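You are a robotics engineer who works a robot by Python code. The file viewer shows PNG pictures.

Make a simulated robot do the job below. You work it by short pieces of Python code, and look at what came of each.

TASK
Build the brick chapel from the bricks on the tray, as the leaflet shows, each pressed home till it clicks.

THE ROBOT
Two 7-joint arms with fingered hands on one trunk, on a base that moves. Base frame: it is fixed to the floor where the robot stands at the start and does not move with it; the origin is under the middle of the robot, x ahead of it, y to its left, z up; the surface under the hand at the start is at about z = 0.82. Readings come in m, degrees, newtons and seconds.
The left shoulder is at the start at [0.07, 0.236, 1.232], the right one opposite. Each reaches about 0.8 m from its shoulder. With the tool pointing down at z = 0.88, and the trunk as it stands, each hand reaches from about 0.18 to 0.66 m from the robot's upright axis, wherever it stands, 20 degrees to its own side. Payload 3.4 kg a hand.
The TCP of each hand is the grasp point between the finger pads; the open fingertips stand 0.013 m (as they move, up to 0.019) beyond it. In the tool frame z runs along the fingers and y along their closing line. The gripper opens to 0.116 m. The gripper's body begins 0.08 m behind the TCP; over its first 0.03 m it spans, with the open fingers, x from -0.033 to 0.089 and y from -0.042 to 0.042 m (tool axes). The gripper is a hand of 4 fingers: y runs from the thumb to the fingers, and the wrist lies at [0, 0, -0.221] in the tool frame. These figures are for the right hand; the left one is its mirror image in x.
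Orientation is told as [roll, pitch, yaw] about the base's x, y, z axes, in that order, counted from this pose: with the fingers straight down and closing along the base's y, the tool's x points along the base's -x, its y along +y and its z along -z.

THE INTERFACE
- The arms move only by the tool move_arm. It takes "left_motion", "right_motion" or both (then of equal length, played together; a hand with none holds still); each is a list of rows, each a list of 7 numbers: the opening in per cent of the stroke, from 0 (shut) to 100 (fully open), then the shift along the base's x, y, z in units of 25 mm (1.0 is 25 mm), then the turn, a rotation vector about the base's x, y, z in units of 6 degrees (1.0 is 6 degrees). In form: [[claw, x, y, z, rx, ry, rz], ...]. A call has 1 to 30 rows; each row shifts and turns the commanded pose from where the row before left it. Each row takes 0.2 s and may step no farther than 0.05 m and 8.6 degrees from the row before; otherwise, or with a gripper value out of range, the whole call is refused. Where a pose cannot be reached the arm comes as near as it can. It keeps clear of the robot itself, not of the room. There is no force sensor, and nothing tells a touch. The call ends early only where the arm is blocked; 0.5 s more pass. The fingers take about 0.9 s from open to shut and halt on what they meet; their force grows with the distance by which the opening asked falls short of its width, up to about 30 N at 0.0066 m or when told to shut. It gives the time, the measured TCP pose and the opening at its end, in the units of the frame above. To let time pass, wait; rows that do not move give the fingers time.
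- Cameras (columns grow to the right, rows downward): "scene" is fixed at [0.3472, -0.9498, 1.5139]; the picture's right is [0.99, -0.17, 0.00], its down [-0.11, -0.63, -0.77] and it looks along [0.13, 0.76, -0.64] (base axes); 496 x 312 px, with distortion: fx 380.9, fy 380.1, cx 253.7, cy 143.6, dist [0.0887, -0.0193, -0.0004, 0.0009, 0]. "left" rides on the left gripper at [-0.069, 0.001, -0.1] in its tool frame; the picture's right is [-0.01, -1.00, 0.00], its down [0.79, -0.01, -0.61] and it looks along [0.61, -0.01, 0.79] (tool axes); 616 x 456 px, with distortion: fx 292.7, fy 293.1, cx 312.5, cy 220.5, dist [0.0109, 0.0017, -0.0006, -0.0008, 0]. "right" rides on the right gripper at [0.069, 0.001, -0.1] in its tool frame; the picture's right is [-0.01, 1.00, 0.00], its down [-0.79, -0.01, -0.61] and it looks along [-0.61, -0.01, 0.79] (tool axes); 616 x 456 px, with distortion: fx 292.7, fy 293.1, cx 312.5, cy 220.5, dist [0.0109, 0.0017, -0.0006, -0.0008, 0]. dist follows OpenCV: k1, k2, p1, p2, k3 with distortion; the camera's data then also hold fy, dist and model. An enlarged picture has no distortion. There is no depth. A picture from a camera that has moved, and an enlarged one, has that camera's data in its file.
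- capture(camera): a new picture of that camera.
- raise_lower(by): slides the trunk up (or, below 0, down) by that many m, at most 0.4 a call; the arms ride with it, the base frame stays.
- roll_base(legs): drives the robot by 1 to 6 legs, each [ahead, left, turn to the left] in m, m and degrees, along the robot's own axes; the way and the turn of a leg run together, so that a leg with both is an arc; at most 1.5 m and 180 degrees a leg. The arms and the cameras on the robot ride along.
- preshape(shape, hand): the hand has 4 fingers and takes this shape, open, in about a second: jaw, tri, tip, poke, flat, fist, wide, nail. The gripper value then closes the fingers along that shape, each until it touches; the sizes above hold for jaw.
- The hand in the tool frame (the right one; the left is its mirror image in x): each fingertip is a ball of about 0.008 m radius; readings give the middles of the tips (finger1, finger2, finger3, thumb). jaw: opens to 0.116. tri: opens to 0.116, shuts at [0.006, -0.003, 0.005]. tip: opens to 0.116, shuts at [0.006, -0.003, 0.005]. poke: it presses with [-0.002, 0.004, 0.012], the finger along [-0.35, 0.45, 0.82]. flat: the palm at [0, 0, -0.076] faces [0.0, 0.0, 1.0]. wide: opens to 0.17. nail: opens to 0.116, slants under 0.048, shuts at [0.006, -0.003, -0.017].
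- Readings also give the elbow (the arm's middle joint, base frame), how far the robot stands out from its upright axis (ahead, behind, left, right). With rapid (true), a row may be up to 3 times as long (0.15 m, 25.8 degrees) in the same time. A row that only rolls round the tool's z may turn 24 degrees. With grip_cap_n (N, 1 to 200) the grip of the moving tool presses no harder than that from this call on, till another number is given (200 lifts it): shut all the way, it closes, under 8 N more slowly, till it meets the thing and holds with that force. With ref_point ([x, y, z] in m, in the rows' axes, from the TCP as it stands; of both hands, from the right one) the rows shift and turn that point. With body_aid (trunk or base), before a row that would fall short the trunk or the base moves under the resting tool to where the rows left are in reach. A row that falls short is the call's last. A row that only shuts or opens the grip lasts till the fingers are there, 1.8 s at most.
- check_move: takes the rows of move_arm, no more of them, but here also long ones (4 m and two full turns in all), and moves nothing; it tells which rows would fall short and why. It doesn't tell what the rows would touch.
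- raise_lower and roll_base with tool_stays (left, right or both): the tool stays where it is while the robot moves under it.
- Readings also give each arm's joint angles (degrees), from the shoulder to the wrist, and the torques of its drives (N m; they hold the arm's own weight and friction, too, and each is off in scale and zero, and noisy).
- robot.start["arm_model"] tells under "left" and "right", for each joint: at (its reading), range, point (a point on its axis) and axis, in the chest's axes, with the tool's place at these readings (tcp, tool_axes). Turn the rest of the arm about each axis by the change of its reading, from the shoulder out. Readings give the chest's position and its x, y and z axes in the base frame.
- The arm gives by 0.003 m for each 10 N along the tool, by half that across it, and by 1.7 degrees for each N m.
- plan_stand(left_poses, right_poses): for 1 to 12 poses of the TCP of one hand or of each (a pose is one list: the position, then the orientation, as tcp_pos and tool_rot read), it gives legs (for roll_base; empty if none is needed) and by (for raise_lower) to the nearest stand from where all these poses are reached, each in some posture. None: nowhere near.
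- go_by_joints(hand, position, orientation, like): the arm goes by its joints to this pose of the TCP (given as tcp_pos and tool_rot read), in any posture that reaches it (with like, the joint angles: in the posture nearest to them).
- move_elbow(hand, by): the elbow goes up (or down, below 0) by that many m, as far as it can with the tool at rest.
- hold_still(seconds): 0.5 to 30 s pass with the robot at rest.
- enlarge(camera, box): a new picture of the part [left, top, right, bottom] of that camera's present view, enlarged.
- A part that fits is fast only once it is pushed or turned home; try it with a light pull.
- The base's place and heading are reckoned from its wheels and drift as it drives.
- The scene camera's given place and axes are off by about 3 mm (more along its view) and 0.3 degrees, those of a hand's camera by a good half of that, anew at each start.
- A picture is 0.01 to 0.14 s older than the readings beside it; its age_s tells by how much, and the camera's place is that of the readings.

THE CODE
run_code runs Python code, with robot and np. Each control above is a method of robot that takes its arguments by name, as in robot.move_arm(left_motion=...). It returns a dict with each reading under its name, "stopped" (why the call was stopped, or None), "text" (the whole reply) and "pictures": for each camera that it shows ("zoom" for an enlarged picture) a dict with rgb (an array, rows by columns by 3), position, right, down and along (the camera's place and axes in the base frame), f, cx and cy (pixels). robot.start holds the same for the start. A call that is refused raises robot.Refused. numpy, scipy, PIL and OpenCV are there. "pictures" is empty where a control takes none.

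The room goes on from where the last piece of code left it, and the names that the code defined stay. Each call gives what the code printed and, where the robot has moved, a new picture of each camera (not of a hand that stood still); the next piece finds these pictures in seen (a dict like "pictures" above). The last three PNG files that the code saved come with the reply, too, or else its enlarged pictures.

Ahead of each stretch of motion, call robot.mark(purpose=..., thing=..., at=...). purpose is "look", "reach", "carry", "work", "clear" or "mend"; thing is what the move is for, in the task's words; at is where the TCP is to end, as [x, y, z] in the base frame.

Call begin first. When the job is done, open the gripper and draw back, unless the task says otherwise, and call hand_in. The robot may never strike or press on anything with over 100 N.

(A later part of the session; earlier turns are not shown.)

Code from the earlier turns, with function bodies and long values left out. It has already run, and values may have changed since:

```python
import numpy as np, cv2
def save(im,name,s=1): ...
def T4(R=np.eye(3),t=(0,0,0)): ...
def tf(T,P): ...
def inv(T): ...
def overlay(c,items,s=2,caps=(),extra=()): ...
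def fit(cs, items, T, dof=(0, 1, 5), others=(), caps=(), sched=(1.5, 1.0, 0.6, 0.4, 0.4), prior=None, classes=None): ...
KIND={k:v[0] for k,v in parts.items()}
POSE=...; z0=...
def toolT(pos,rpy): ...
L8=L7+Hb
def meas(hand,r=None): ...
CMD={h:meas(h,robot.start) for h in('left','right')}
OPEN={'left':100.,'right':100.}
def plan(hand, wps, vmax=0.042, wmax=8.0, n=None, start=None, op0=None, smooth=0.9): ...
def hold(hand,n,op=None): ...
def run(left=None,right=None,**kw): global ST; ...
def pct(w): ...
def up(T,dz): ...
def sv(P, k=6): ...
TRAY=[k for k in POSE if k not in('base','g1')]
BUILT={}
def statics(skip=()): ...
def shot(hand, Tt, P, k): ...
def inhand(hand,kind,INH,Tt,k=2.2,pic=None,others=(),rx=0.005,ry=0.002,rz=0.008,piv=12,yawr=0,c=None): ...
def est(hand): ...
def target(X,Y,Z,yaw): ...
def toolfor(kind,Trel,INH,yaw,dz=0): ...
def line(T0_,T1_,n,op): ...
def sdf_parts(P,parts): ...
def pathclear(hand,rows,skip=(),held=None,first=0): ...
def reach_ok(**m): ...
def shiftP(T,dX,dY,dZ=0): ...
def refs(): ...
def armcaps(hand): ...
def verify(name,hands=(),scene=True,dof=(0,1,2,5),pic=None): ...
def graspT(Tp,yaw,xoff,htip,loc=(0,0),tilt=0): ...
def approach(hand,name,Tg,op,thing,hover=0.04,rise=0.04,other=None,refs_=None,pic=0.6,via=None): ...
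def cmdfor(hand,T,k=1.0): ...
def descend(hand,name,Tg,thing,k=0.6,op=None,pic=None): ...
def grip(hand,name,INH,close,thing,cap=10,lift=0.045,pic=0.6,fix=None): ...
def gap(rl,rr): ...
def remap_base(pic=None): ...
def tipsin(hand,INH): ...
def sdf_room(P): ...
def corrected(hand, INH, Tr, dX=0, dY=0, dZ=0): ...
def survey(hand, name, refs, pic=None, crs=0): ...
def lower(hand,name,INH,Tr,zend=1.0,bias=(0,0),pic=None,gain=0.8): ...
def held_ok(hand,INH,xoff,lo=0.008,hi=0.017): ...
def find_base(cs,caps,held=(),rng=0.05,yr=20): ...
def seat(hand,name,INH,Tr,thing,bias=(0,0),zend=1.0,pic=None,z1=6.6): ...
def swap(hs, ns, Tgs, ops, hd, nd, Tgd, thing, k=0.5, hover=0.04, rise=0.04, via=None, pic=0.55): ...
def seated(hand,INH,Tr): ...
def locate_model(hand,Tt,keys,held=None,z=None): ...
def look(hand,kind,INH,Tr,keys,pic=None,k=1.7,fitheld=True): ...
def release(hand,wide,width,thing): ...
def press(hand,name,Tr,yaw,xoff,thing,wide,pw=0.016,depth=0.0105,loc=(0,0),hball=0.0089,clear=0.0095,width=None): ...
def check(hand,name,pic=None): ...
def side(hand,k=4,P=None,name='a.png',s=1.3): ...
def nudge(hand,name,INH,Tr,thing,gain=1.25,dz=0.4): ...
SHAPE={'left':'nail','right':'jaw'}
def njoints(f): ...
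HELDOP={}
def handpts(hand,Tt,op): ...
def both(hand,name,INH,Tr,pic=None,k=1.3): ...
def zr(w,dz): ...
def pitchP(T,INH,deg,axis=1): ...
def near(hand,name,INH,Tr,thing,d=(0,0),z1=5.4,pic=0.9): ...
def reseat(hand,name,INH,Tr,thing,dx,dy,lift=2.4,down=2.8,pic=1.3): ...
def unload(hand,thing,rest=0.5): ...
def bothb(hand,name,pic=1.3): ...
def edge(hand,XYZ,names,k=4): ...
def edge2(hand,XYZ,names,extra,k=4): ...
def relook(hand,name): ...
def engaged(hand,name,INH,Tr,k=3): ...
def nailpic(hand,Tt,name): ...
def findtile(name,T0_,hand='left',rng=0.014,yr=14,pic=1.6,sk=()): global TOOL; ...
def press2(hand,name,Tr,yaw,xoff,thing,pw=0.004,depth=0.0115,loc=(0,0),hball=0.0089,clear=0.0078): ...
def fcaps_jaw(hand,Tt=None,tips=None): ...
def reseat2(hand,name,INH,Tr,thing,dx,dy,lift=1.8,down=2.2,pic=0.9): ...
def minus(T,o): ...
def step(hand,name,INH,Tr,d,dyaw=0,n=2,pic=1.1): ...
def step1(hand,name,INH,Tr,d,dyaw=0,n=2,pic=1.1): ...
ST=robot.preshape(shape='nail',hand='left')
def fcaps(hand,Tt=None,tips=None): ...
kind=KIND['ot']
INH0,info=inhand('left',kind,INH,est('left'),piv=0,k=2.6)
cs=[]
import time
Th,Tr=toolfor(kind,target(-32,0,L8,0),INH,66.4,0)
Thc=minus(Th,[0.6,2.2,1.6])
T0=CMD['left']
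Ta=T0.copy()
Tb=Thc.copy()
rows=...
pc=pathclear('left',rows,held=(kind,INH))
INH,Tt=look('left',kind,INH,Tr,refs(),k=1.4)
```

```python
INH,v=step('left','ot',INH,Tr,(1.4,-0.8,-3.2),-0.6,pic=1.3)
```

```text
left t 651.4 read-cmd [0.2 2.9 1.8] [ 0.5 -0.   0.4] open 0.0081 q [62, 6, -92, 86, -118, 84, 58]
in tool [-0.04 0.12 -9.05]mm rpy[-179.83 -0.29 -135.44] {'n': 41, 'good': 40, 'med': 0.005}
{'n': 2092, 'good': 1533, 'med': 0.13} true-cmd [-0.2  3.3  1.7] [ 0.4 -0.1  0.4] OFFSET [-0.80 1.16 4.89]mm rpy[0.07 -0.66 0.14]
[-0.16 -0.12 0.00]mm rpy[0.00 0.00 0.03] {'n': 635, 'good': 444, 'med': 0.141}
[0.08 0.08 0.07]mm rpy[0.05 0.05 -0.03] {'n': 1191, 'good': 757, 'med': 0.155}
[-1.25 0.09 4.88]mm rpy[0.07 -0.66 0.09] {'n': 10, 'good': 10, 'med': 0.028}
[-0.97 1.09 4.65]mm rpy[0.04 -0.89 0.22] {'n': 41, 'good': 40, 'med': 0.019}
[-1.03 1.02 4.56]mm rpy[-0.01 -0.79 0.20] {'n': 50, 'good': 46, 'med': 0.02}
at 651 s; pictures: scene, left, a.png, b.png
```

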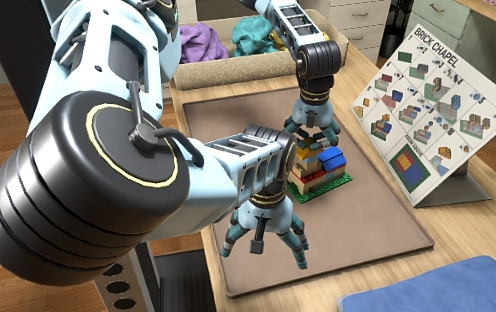

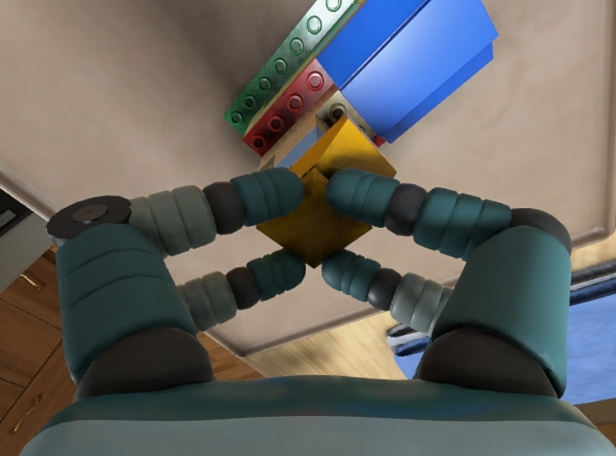

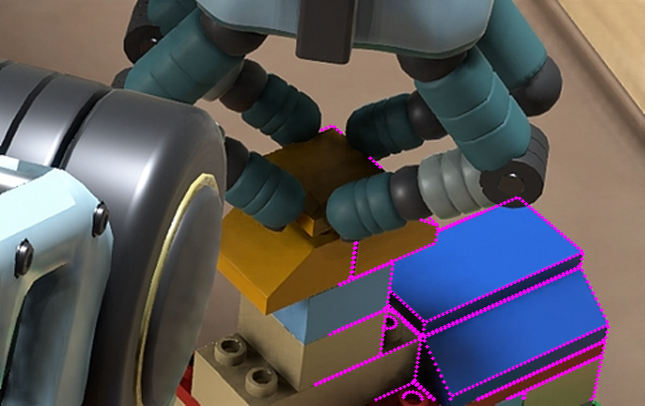

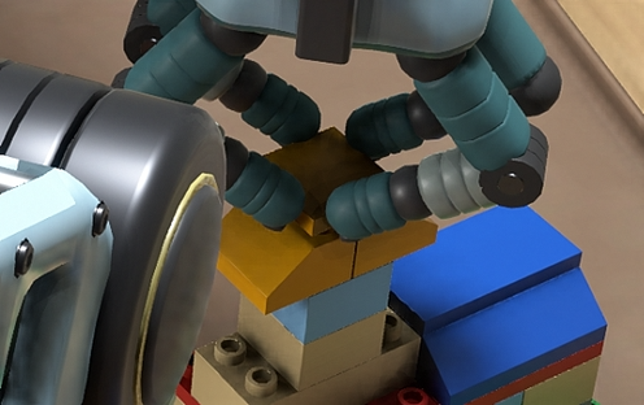

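```python
INH,v=step('left','ot',INH,Tr,(1.0,-0.8,0.1),0,pic=1.3)
```

```text
left t 652.2 read-cmd [0.7 4.5 1. ] [0.4 0.  0.4] open 0.0081 q [62, 6, -92, 86, -118, 84, 58]
in tool [-0.01 0.12 -9.02]mm rpy[-179.80 -0.27 -135.43] {'n': 41, 'good': 40, 'med': 0.006}
{'n': 2126, 'good': 1550, 'med': 0.134} true-cmd [-0.1  3.6  1.8] [ 0.5 -0.2  0.4] OFFSET [0.33 0.54 5.02]mm rpy[0.12 -0.69 0.13]
[-0.17 -0.12 0.00]mm rpy[0.00 0.00 0.03] {'n': 633, 'good': 445, 'med': 0.146}
[0.03 0.01 0.00]mm rpy[0.09 0.01 0.00] {'n': 1201, 'good': 746, 'med': 0.159}
[0.09 -0.25 5.02]mm rpy[0.13 -0.69 0.01] {'n': 10, 'good': 10, 'med': 0.024}
[0.24 0.57 4.89]mm rpy[0.06 -0.90 0.17] {'n': 40, 'good': 38, 'med': 0.015}
[0.21 0.53 4.84]mm rpy[0.11 -0.77 0.09] {'n': 50, 'good': 45, 'med': 0.015}
at 652 s; pictures: scene, a.png, b.png
```

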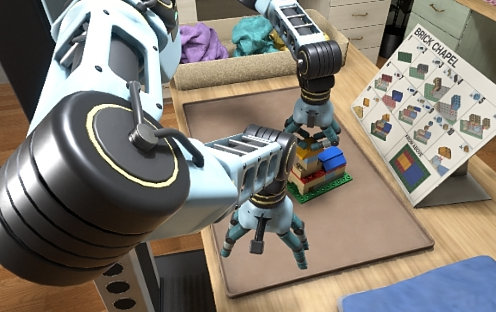

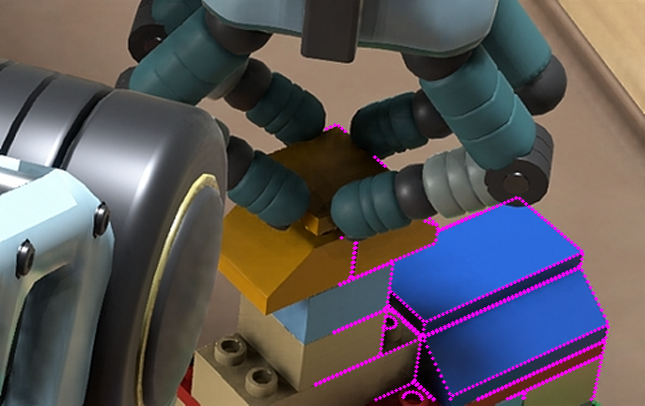

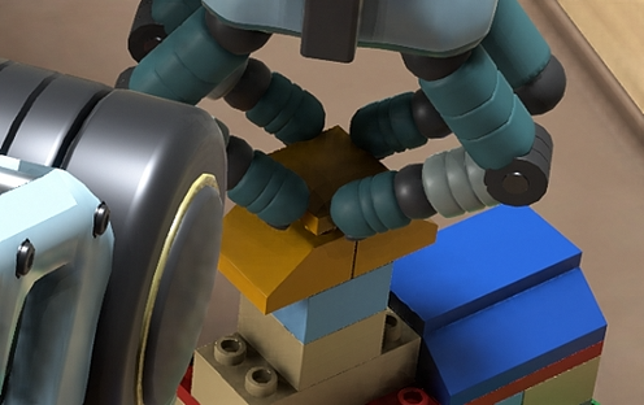

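```python
INH,v=step('left','ot',INH,Tr,(-0.05,-0.25,-2.6),0,n=3,pic=1.3)
```

```text
left t 653.3 read-cmd [0.4 3.4 2.5] [ 0.5 -0.   0.4] open 0.0081 q [62, 6, -92, 85, -118, 84, 57]
in tool [-0.37 0.22 -9.53]mm rpy[-179.34 -0.31 -135.36] {'n': 38, 'good': 37, 'med': 0.016}
{'n': 2096, 'good': 1509, 'med': 0.138} true-cmd [0.1 3.5 3.2] [ 0.4 -0.3  0.5] OFFSET [0.58 0.54 4.34]mm rpy[0.47 -0.79 0.14]
[-0.09 -0.28 0.00]mm rpy[0.00 0.00 0.15] {'n': 635, 'good': 430, 'med': 0.141}
[0.01 0.13 0.31]mm rpy[0.05 -0.05 0.09] {'n': 1188, 'good': 737, 'med': 0.173}
[-0.36 -1.60 4.31]mm rpy[0.47 -0.79 0.34] {'n': 9, 'good': 9, 'med': 0.02}
[0.60 0.58 4.17]mm rpy[0.85 -0.98 0.11] {'n': 38, 'good': 36, 'med': 0.026}
[0.25 0.18 3.64]mm rpy[0.42 -0.51 0.23] {'n': 47, 'good': 42, 'med': 0.055}
at 653 s; pictures: scene, a.png, b.png
```

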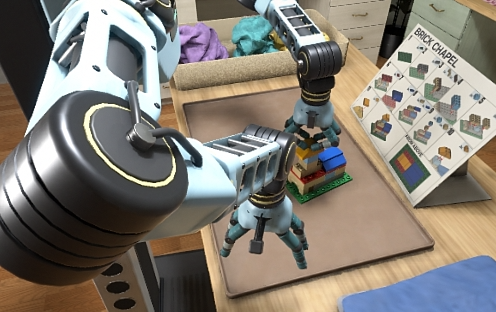

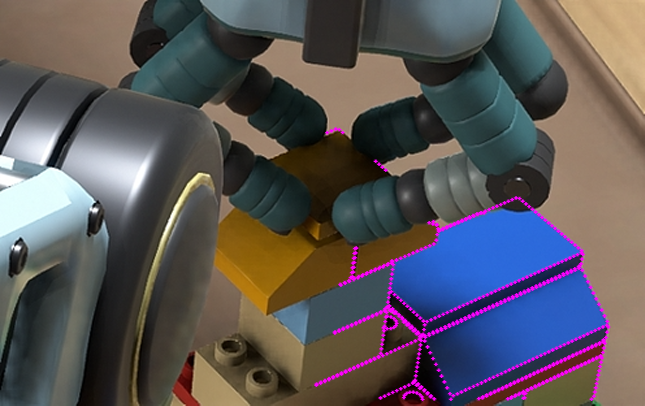

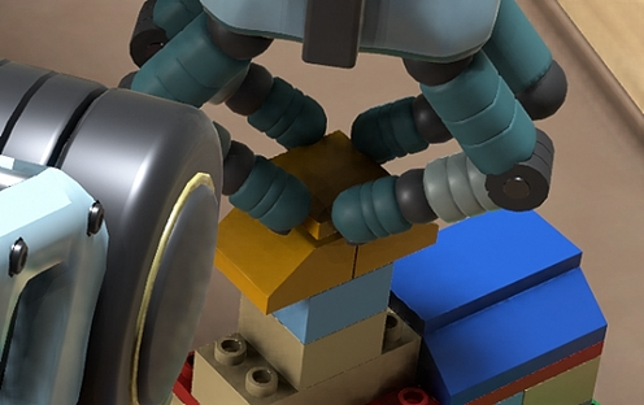

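```python
engaged('left','ot',INH,Tr)
Te=up(POSE['base']@Tr,0.0032);its=[(KIND[j],POSE['base']@BUILT[j]) for j in('o1','o2','lb3')]+[(kind,Te)]
edge2('left',[-0.026,0.006,L8+0.003],['o1','o2','lb3'],[(kind,Te)],4)
c=sv(Te[:3,3],12);g=(255*(c['rgb']/255.)**0.6).astype(np.uint8);c=dict(c,rgb=g)
save(np.hstack([cv2.resize(g,None,fx=1.9,fy=1.9),overlay(c,its,1.9)]),'a.png')
```

```text
3.2 [-0.08 -0.27 3.20]mm rpy[0.00 0.00 0.16] {'n': 37, 'good': 36, 'med': 0.095}
3.8 [0.33 0.08 3.80]mm rpy[0.00 0.00 0.29] {'n': 38, 'good': 36, 'med': 0.024}
at 653 s; pictures: b.png, a.png
```

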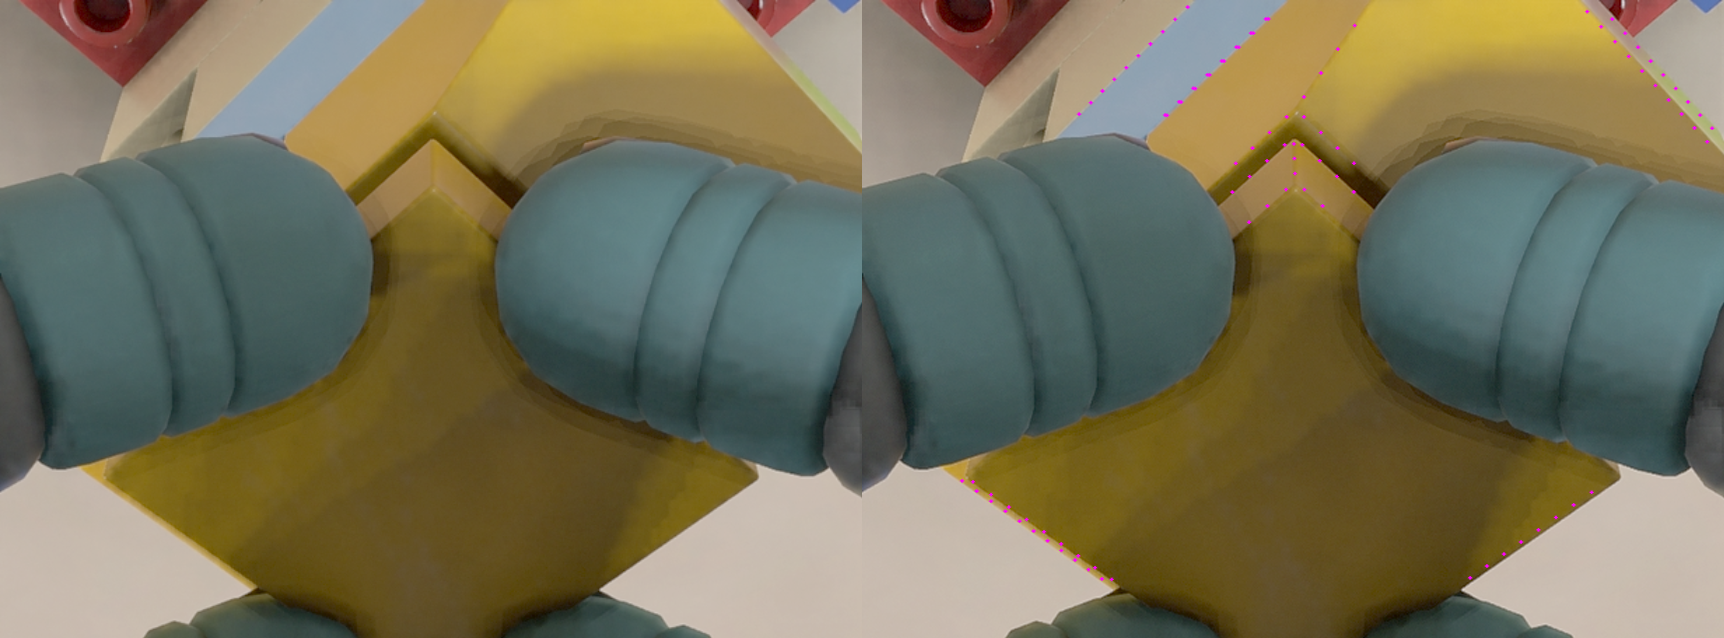

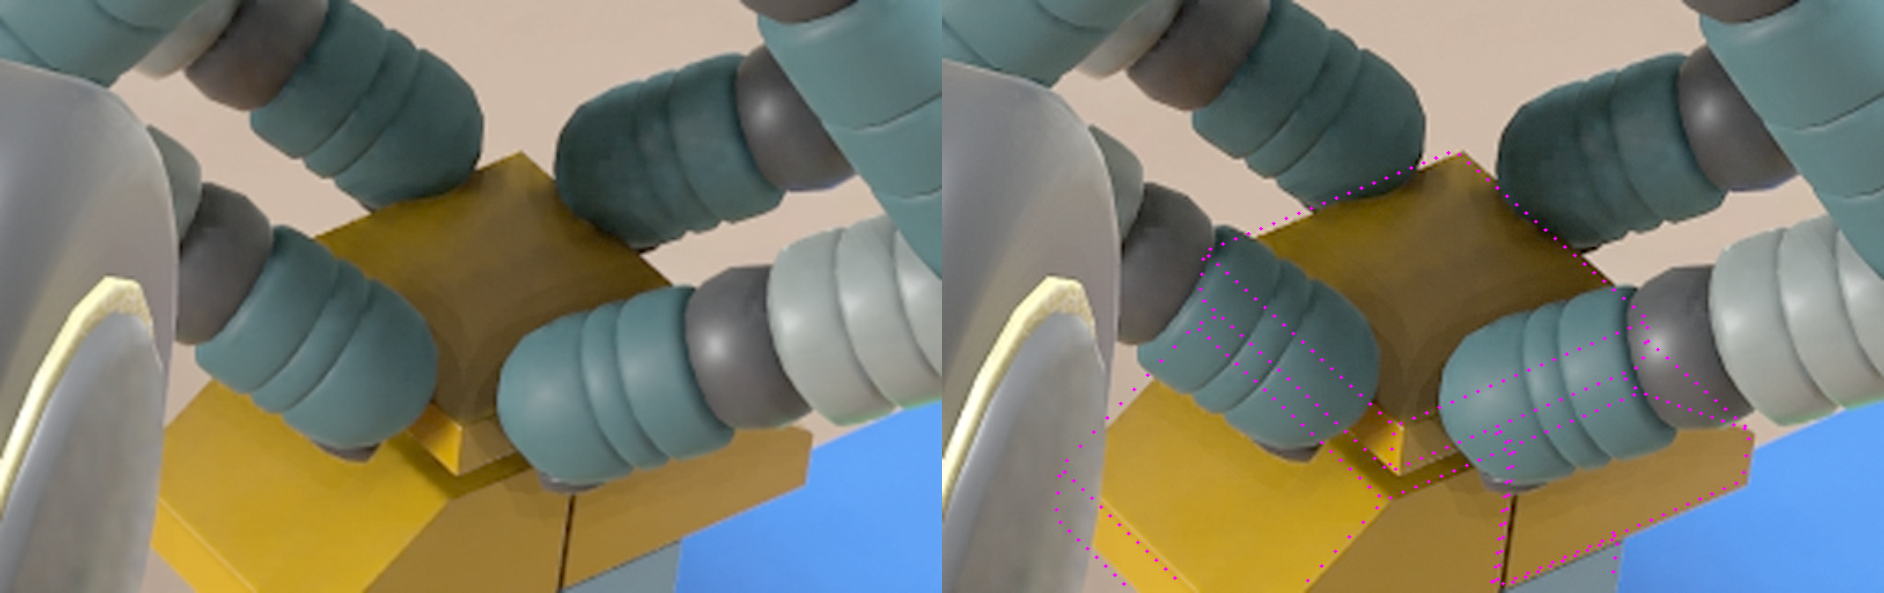

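```python
robot.mark(purpose='work',thing='orange tile',at=((POSE['base']@Tr)@inv(INH))[:3,3].tolist())
run(left=line(CMD['left'],shiftP(CMD['left'],0,0,-7.8),5,OPEN['left']));print(ST['left_fingertips'])
INH,Tt=look('left',kind,INH,Tr,refs(),k=1.4);tipsin('left',INH)
Te=POSE['base']@Tr;its=[(KIND[j],POSE['base']@BUILT[j]) for j in('o1','o2','lb3')]+[(kind,Te)]
edge2('left',[-0.026,0.006,L8+0.003],['o1','o2','lb3'],[(kind,Te)],4)
c=sv(Te[:3,3],12);g=(255*(c['rgb']/255.)**0.6).astype(np.uint8);c=dict(c,rgb=g)
save(np.hstack([cv2.resize(g,None,fx=1.9,fy=1.9),overlay(c,its,1.9)]),'a.png')
```

```text
left t 654.9 read-cmd [0.2 2.8 7.2] [ 0.1 -0.3  0. ] open 0.0085 q [62, 6, -92, 85, -118, 83, 57]
[[-0.0183, 0.0115, -0.0186], [0.0192, 0.0114, -0.0175], [0.0185, -0.0109, -0.0175], [-0.0181, -0.0116, -0.0176]]
in tool [-0.06 0.14 -9.40]mm rpy[-179.33 -0.85 -135.63] {'n': 40, 'good': 38, 'med': 0.013}
{'n': 2047, 'good': 1506, 'med': 0.128} true-cmd [-0.   3.3  7.3] [-0.  -0.5  0.1] OFFSET [0.25 0.16 0.50]mm rpy[0.05 -0.23 0.08]
tips in brick frame [[5.0, 21.0, 9.0], [-21.8, -5.3, 7.8], [-5.7, -20.8, 8.3], [21.0, 4.3, 8.5]]
at 655 s; pictures: scene, left, b.png, a.png
```

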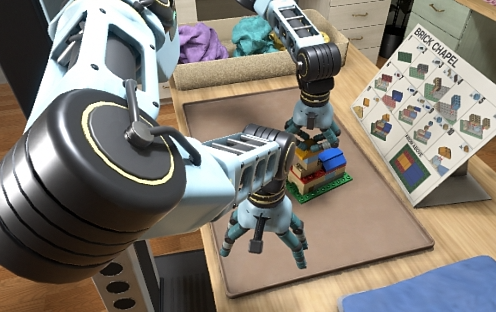

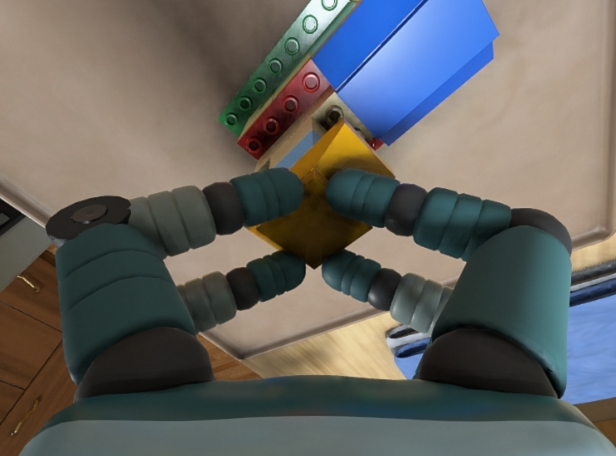

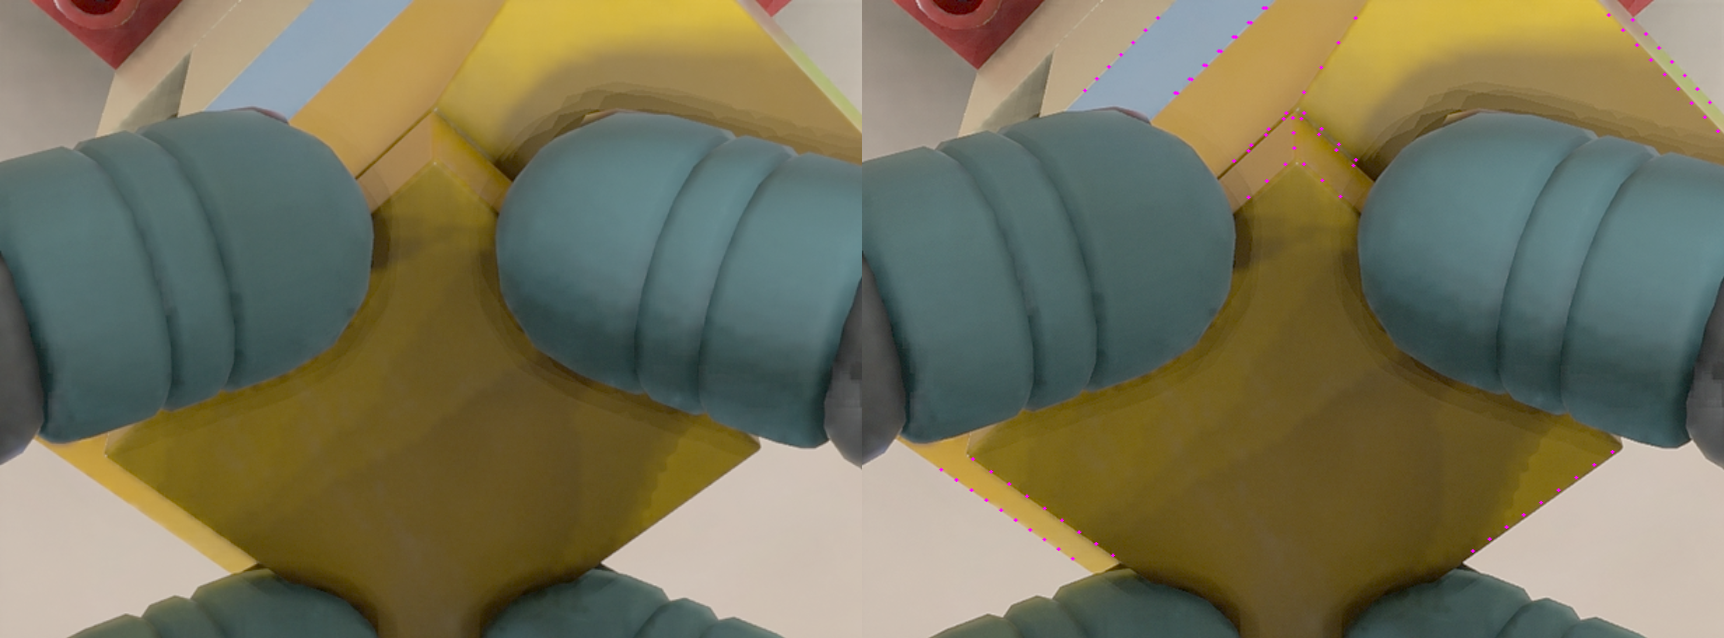

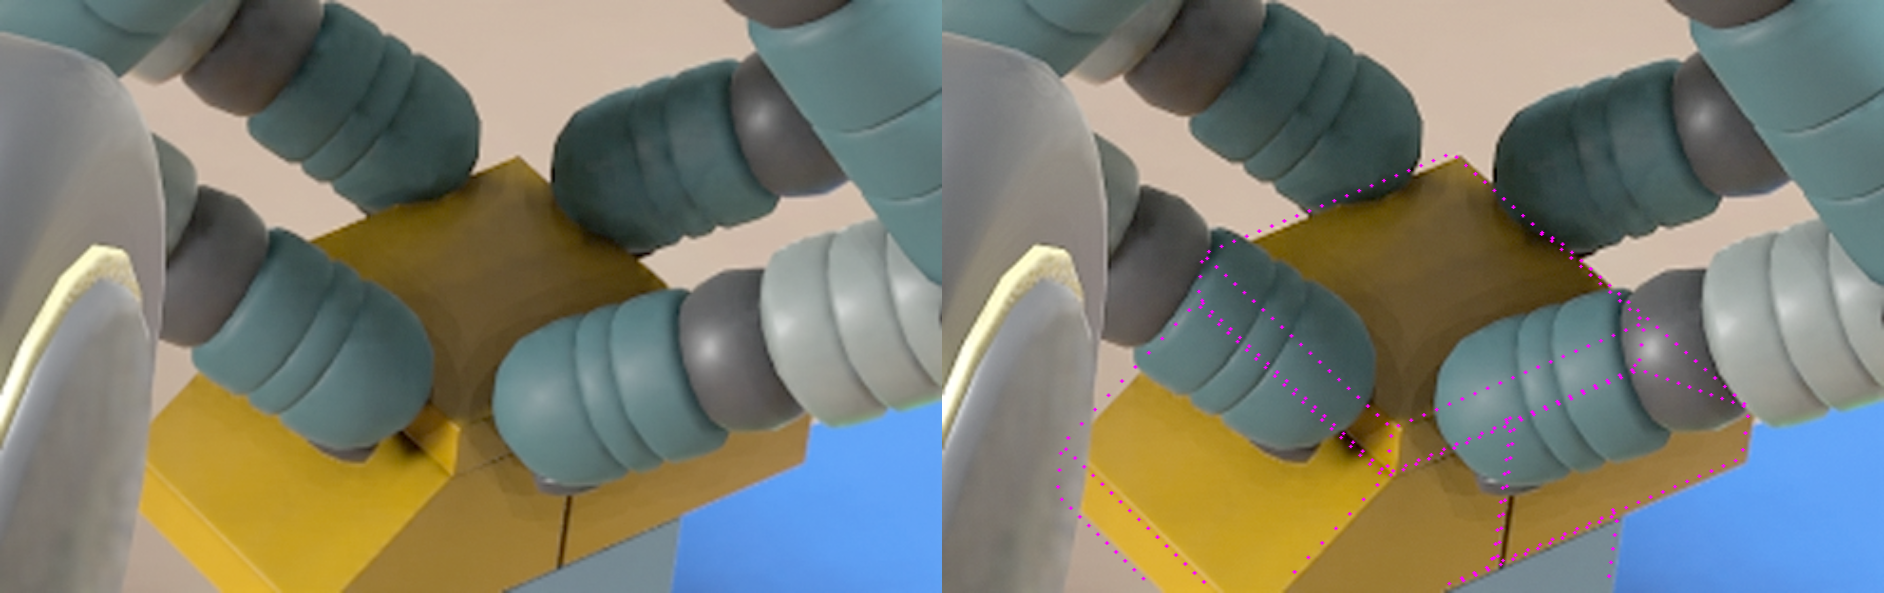

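```python
run(left=line(CMD['left'],shiftP(CMD['left'],0,0,-2.6),2,OPEN['left']));print(ST['left_fingertips'])
INH,Tt=look('left',kind,INH,Tr,refs(),k=1.4);tipsin('left',INH)
edge2('left',[-0.026,0.006,L8+0.003],['o1','o2','lb3'],[(kind,Te)],4)
c=sv(Te[:3,3],12);g=(255*(c['rgb']/255.)**0.6).astype(np.uint8);save(g,'a.png',1.9)
```

```text
left t 655.5 read-cmd [0.3 2.8 9.8] [ 0.1 -0.4  0.3] open 0.0085 q [62, 6, -92, 85, -119, 83, 57]
[[-0.0182, 0.012, -0.0201], [0.0192, 0.0114, -0.0175], [0.0185, -0.0109, -0.0175], [-0.0181, -0.0116, -0.0176]]
in tool [-1.49 -0.02 -10.80]mm rpy[-177.93 -2.03 -134.69] {'n': 43, 'good': 39, 'med': 0.018}
{'n': 2049, 'good': 1508, 'med': 0.123} true-cmd [-0.   3.3  9.8] [-0.1 -0.6  0.3] OFFSET [1.35 1.11 1.87]mm rpy[1.30 0.89 -0.74]
tips in brick frame [[2.9, 20.7, 8.7], [-22.9, -6.5, 6.1], [-6.6, -21.6, 7.3], [19.7, 3.9, 7.4]]
at 656 s; pictures: scene, b.png, a.png
```

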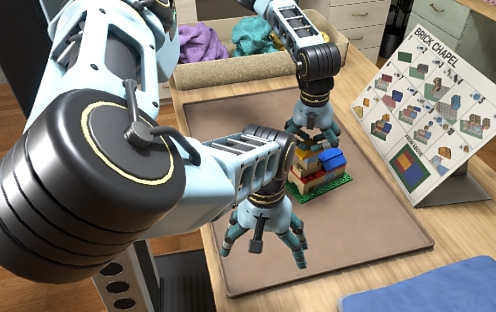

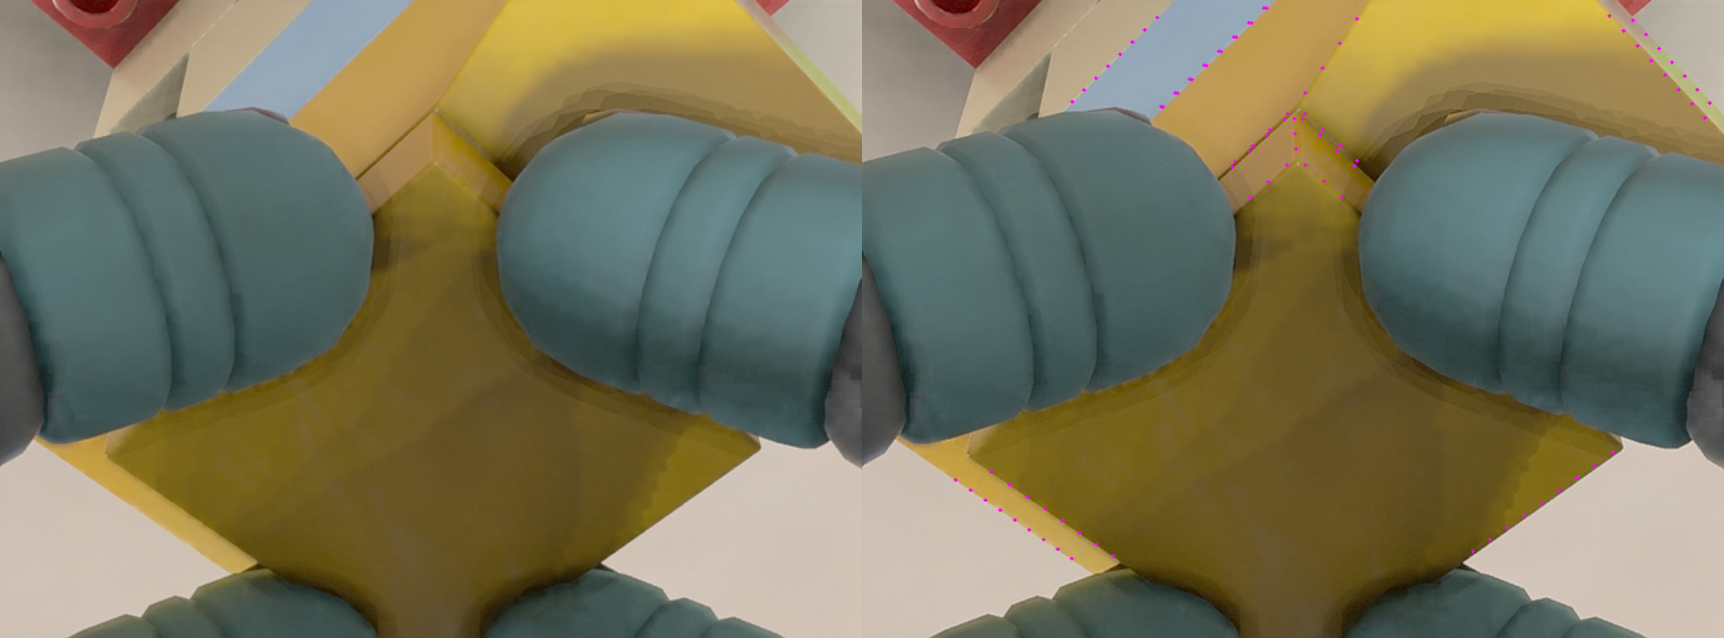

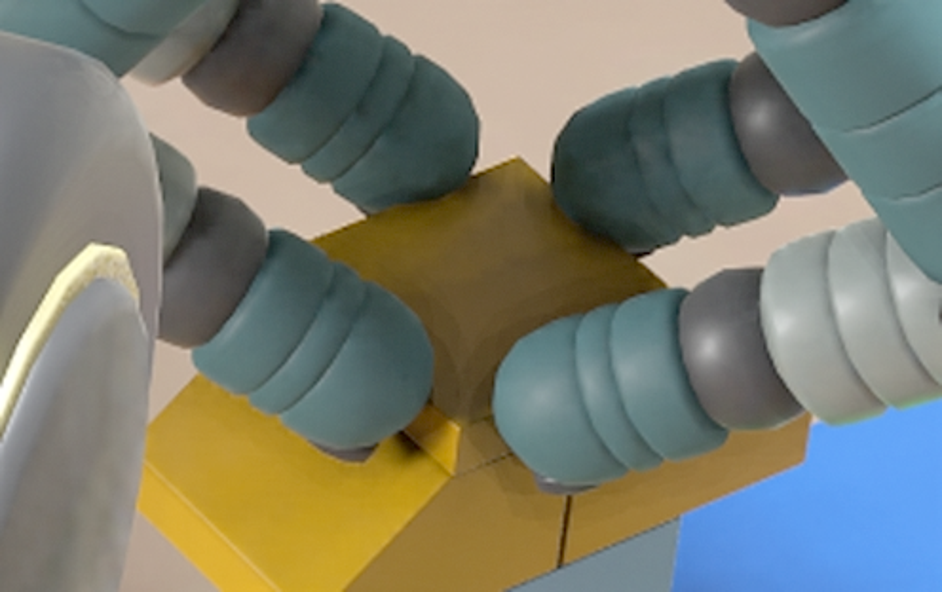

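```python
BUILT['ot']=Tr;HELDOP['left']=0
robot.mark(purpose='clear',thing='orange tile',at=[0.52,-0.10,z0+0.19])
run(left=line(CMD['left'],up(CMD['left'],0.0074),2,OPEN['left']))
run(left=hold('left',1,pct(0.024)));f=np.abs(np.array(ST['left_fingertips'])[:,1]);print(ST['left_fingertips']);assert f.min()>0.0165
T0=CMD['left'];Tend=toolT([0.52,-0.10,z0+0.19],[0,0,66.4])
rl=plan('left',[(up(T0,0.012),None,0.25),(up(T0,0.045),None,0.6),(Tend,100,0.9)]);pc=pathclear('left',rl,first=3);print(len(rl),pc);assert pc[0]>5 and reach_ok(left=rl)
run(left=rl)
remap_base()
c=sv(tf(POSE['base'],[0,0,0.065]),5);save(np.hstack([cv2.resize(c['rgb'],None,fx=1.95,fy=1.95,interpolation=cv2.INTER_CUBIC),overlay(c,statics(),1.95)]),'a.png')
c=sv(tf(POSE['base'],[-0.032,0,L8-0.01]),12);save(c['rgb'],'b.png',2.2)
```

```text
left t 656.4 read-cmd [-0.1  2.3  1.5] [ 0.2 -0.2  0.1] open 0.0084 q [62, 6, -92, 85, -118, 83, 57]
left t 657.5 read-cmd [-0.1  3.2  2.2] [ 0.3 -0.2  0.1] open 0.0245 q [62, 6, -92, 86, -119, 83, 57]
[[-0.0192, 0.0208, -0.0168], [0.0187, 0.0202, -0.0173], [0.0191, -0.02, -0.0167], [-0.0178, -0.0212, -0.0169]]
11 (28.7, 'ot', 3)
left t 660.3 read-cmd [-1.6  3.7  2.9] [ 0.4 -0.3 -0. ] open 0.1161 q [64, 56, -87, 134, -114, 86, 54]
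plate moved [0.03 -0.23 0.00]mm rpy[0.00 0.00 0.03] {'n': 1507, 'good': 984, 'med': 0.145}
at 660 s; pictures: scene, left, a.png, b.png
```

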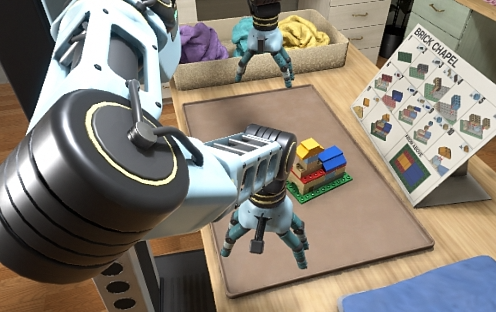

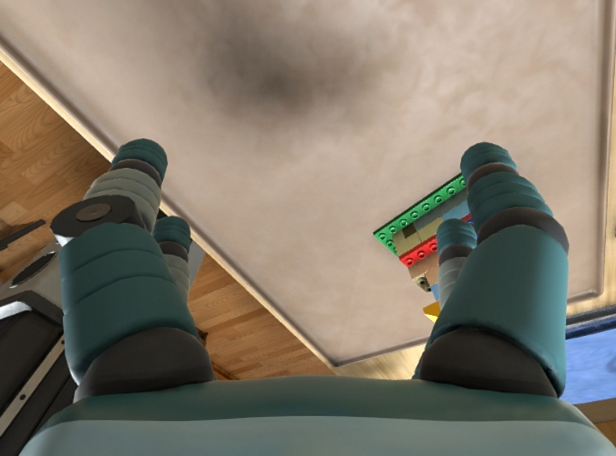

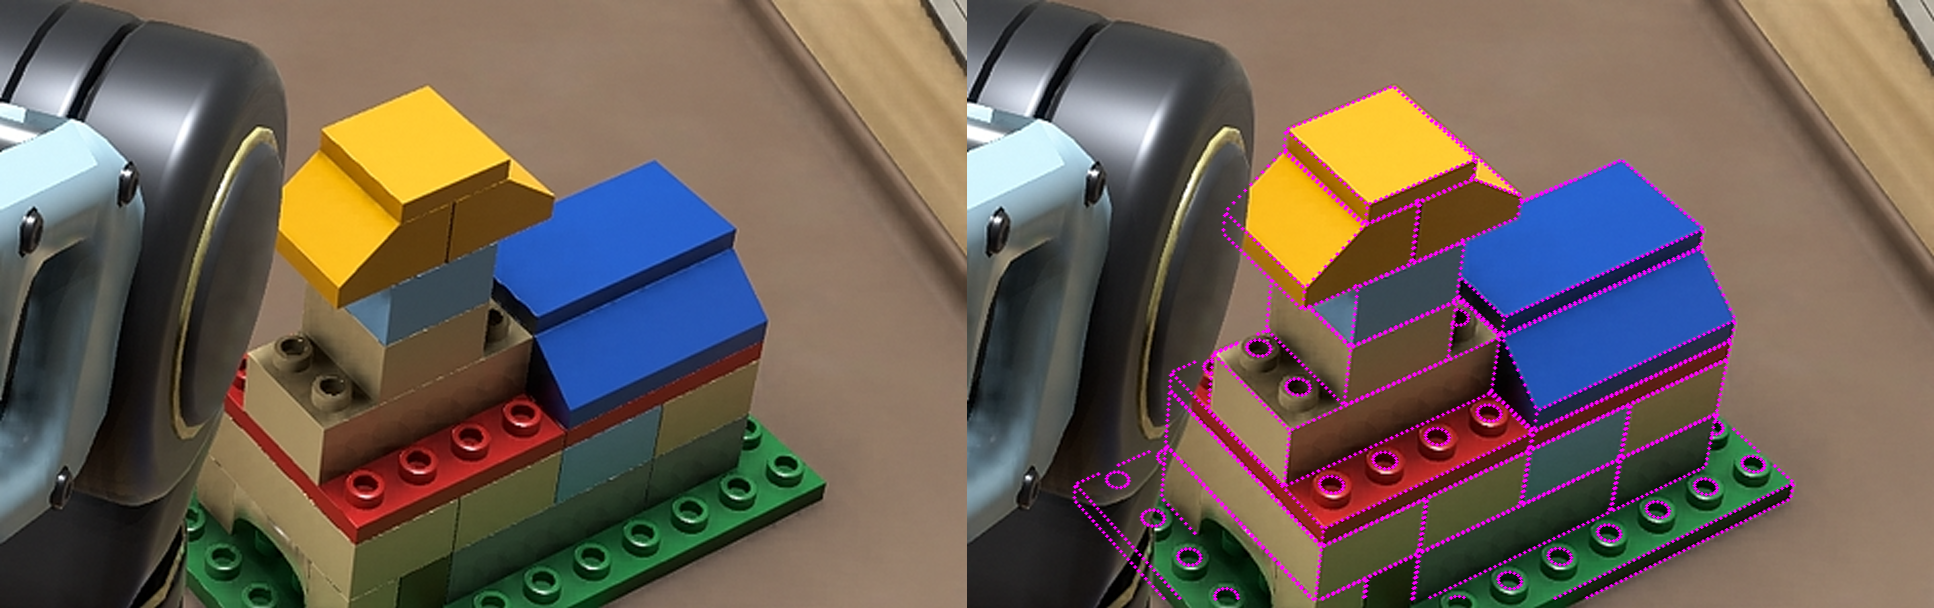

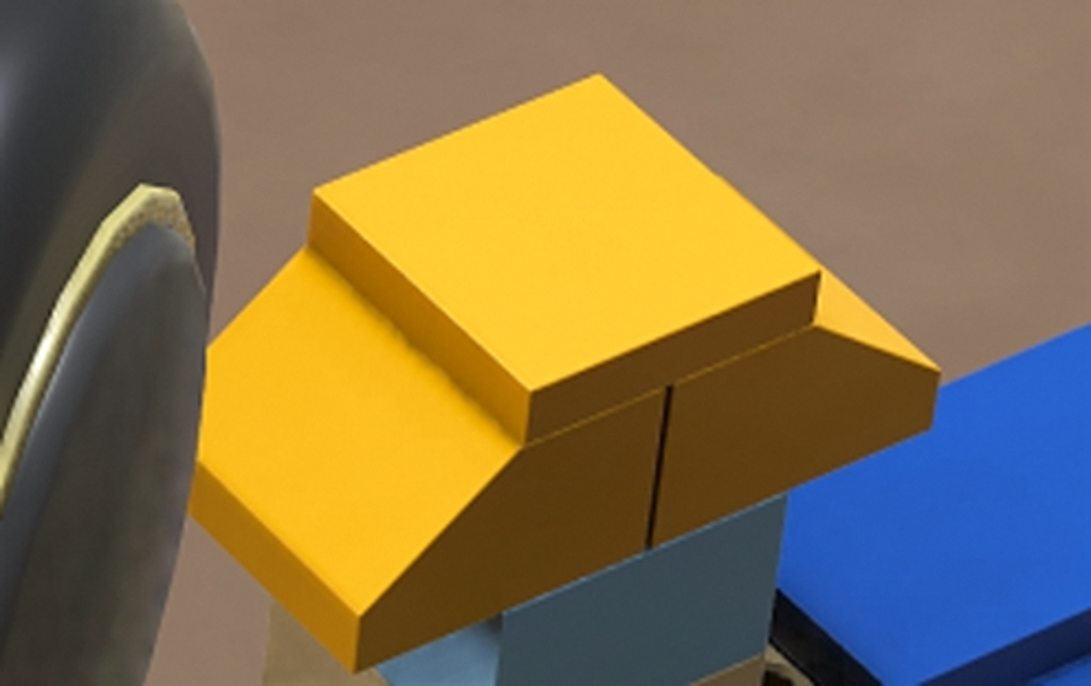

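```python
c=sv(tf(POSE['base'],[0,0,0.06]),5);caps=armcaps('right')
its=statics();out={}
for k,Tk in BUILT.items():
    try:
        T,i=fit([c],[(KIND[k],np.eye(4))],POSE['base']@Tk,dof=(2,),others=statics([k]),sched=(1.2,0.7,0.4));out[k]=(round(float(T[2,3]-(POSE['base']@Tk)[2,3])*1000,2),i['good'])
    except Exception as e: out[k]=None
print(out,len(BUILT),TRAY)
z=robot.enlarge(camera='scene',box=[345,25,496,215])['pictures']['zoom'];save(z['rgb'],'a.png',min(3.2,1900/max(z['rgb'].shape[:2])))
z=robot.enlarge(camera='scene',box=[355,125,465,200])['pictures']['zoom'];save(z['rgb'],'b.png',2.6)
s0=robot.start['pictures']['scene']['rgb'];s1_=robot.capture(camera='scene')['pictures']['scene']['rgb'];save(np.hstack([s0,s1_]),'c.png',1.9)
```

```text
{'g1': (-0.13, 77), 'g2': None, 'g3': (0.03, 45), 'brown': (0.27, 12), 'arch': (-0.5, 29), 'lb1': None, 'lb2': (0.56, 21), 'tb': (0.47, 34), 'tc': (0.57, 31), 'td': (0.76, 88), 'r1': (0.41, 83), 'r2': (0.14, 187), 's1': (-0.4, 13), 's2': (-0.09, 116), 'ta': (0.06, 99), 'bt': (-0.05, 135), 't22': (0.46, 57), 'lb3': (0.53, 37), 'o1': (0.1, 52), 'o2': (0.55, 50), 'ot': (-0.09, 54)} 21 []
at 660 s; pictures: a.png, b.png, c.png
```

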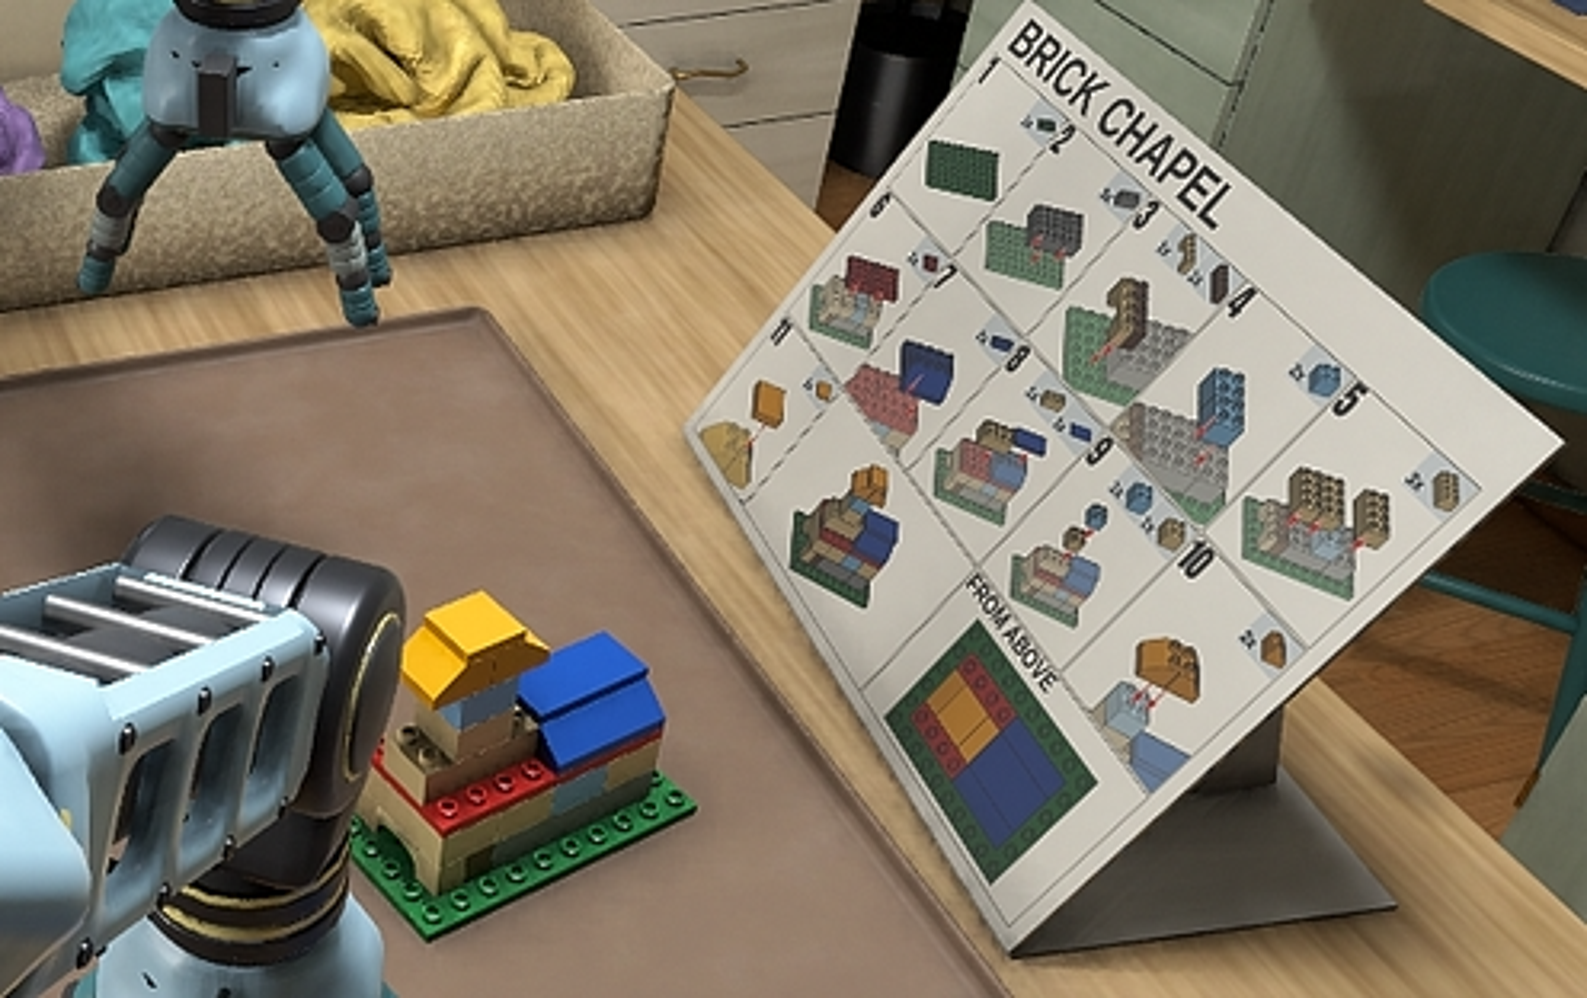

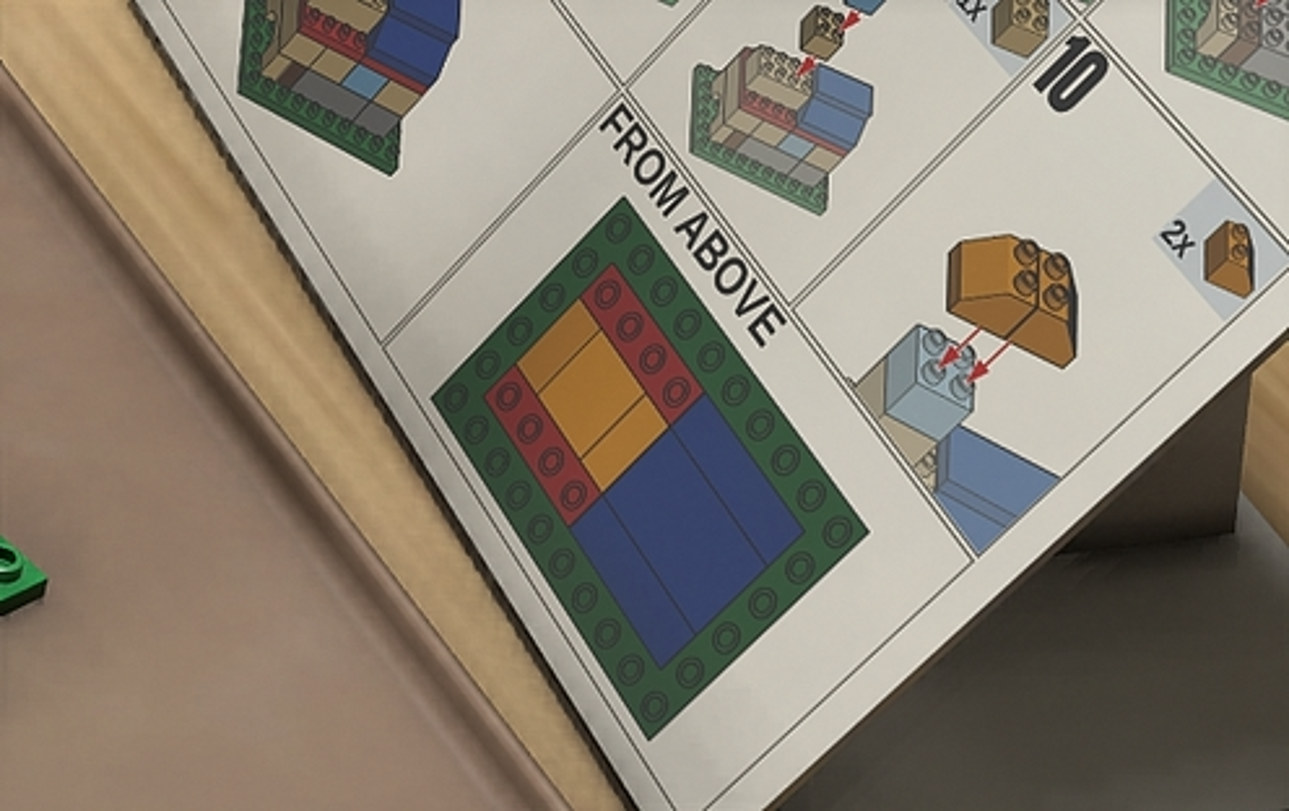

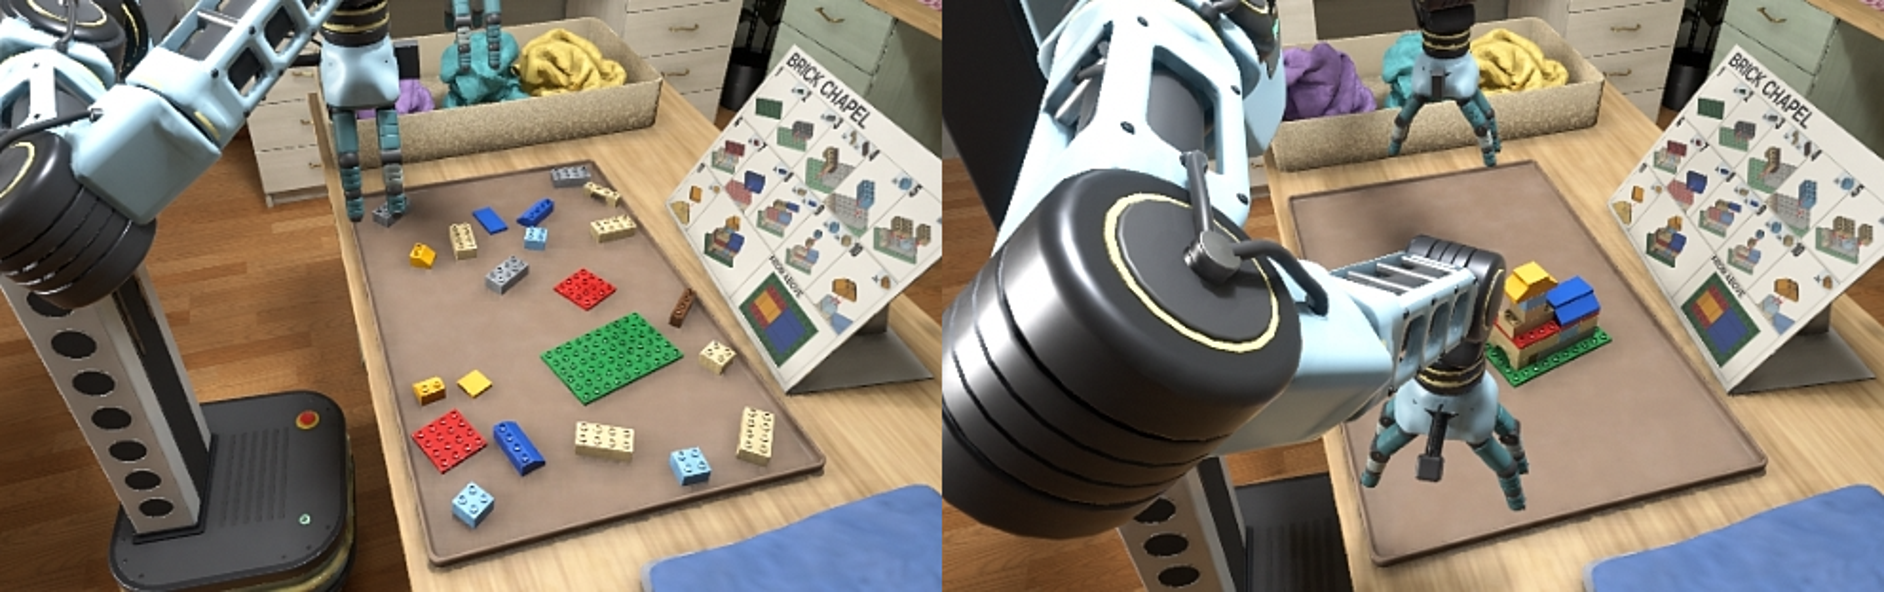

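Request:
hand_in()

```text
Handed in.
```

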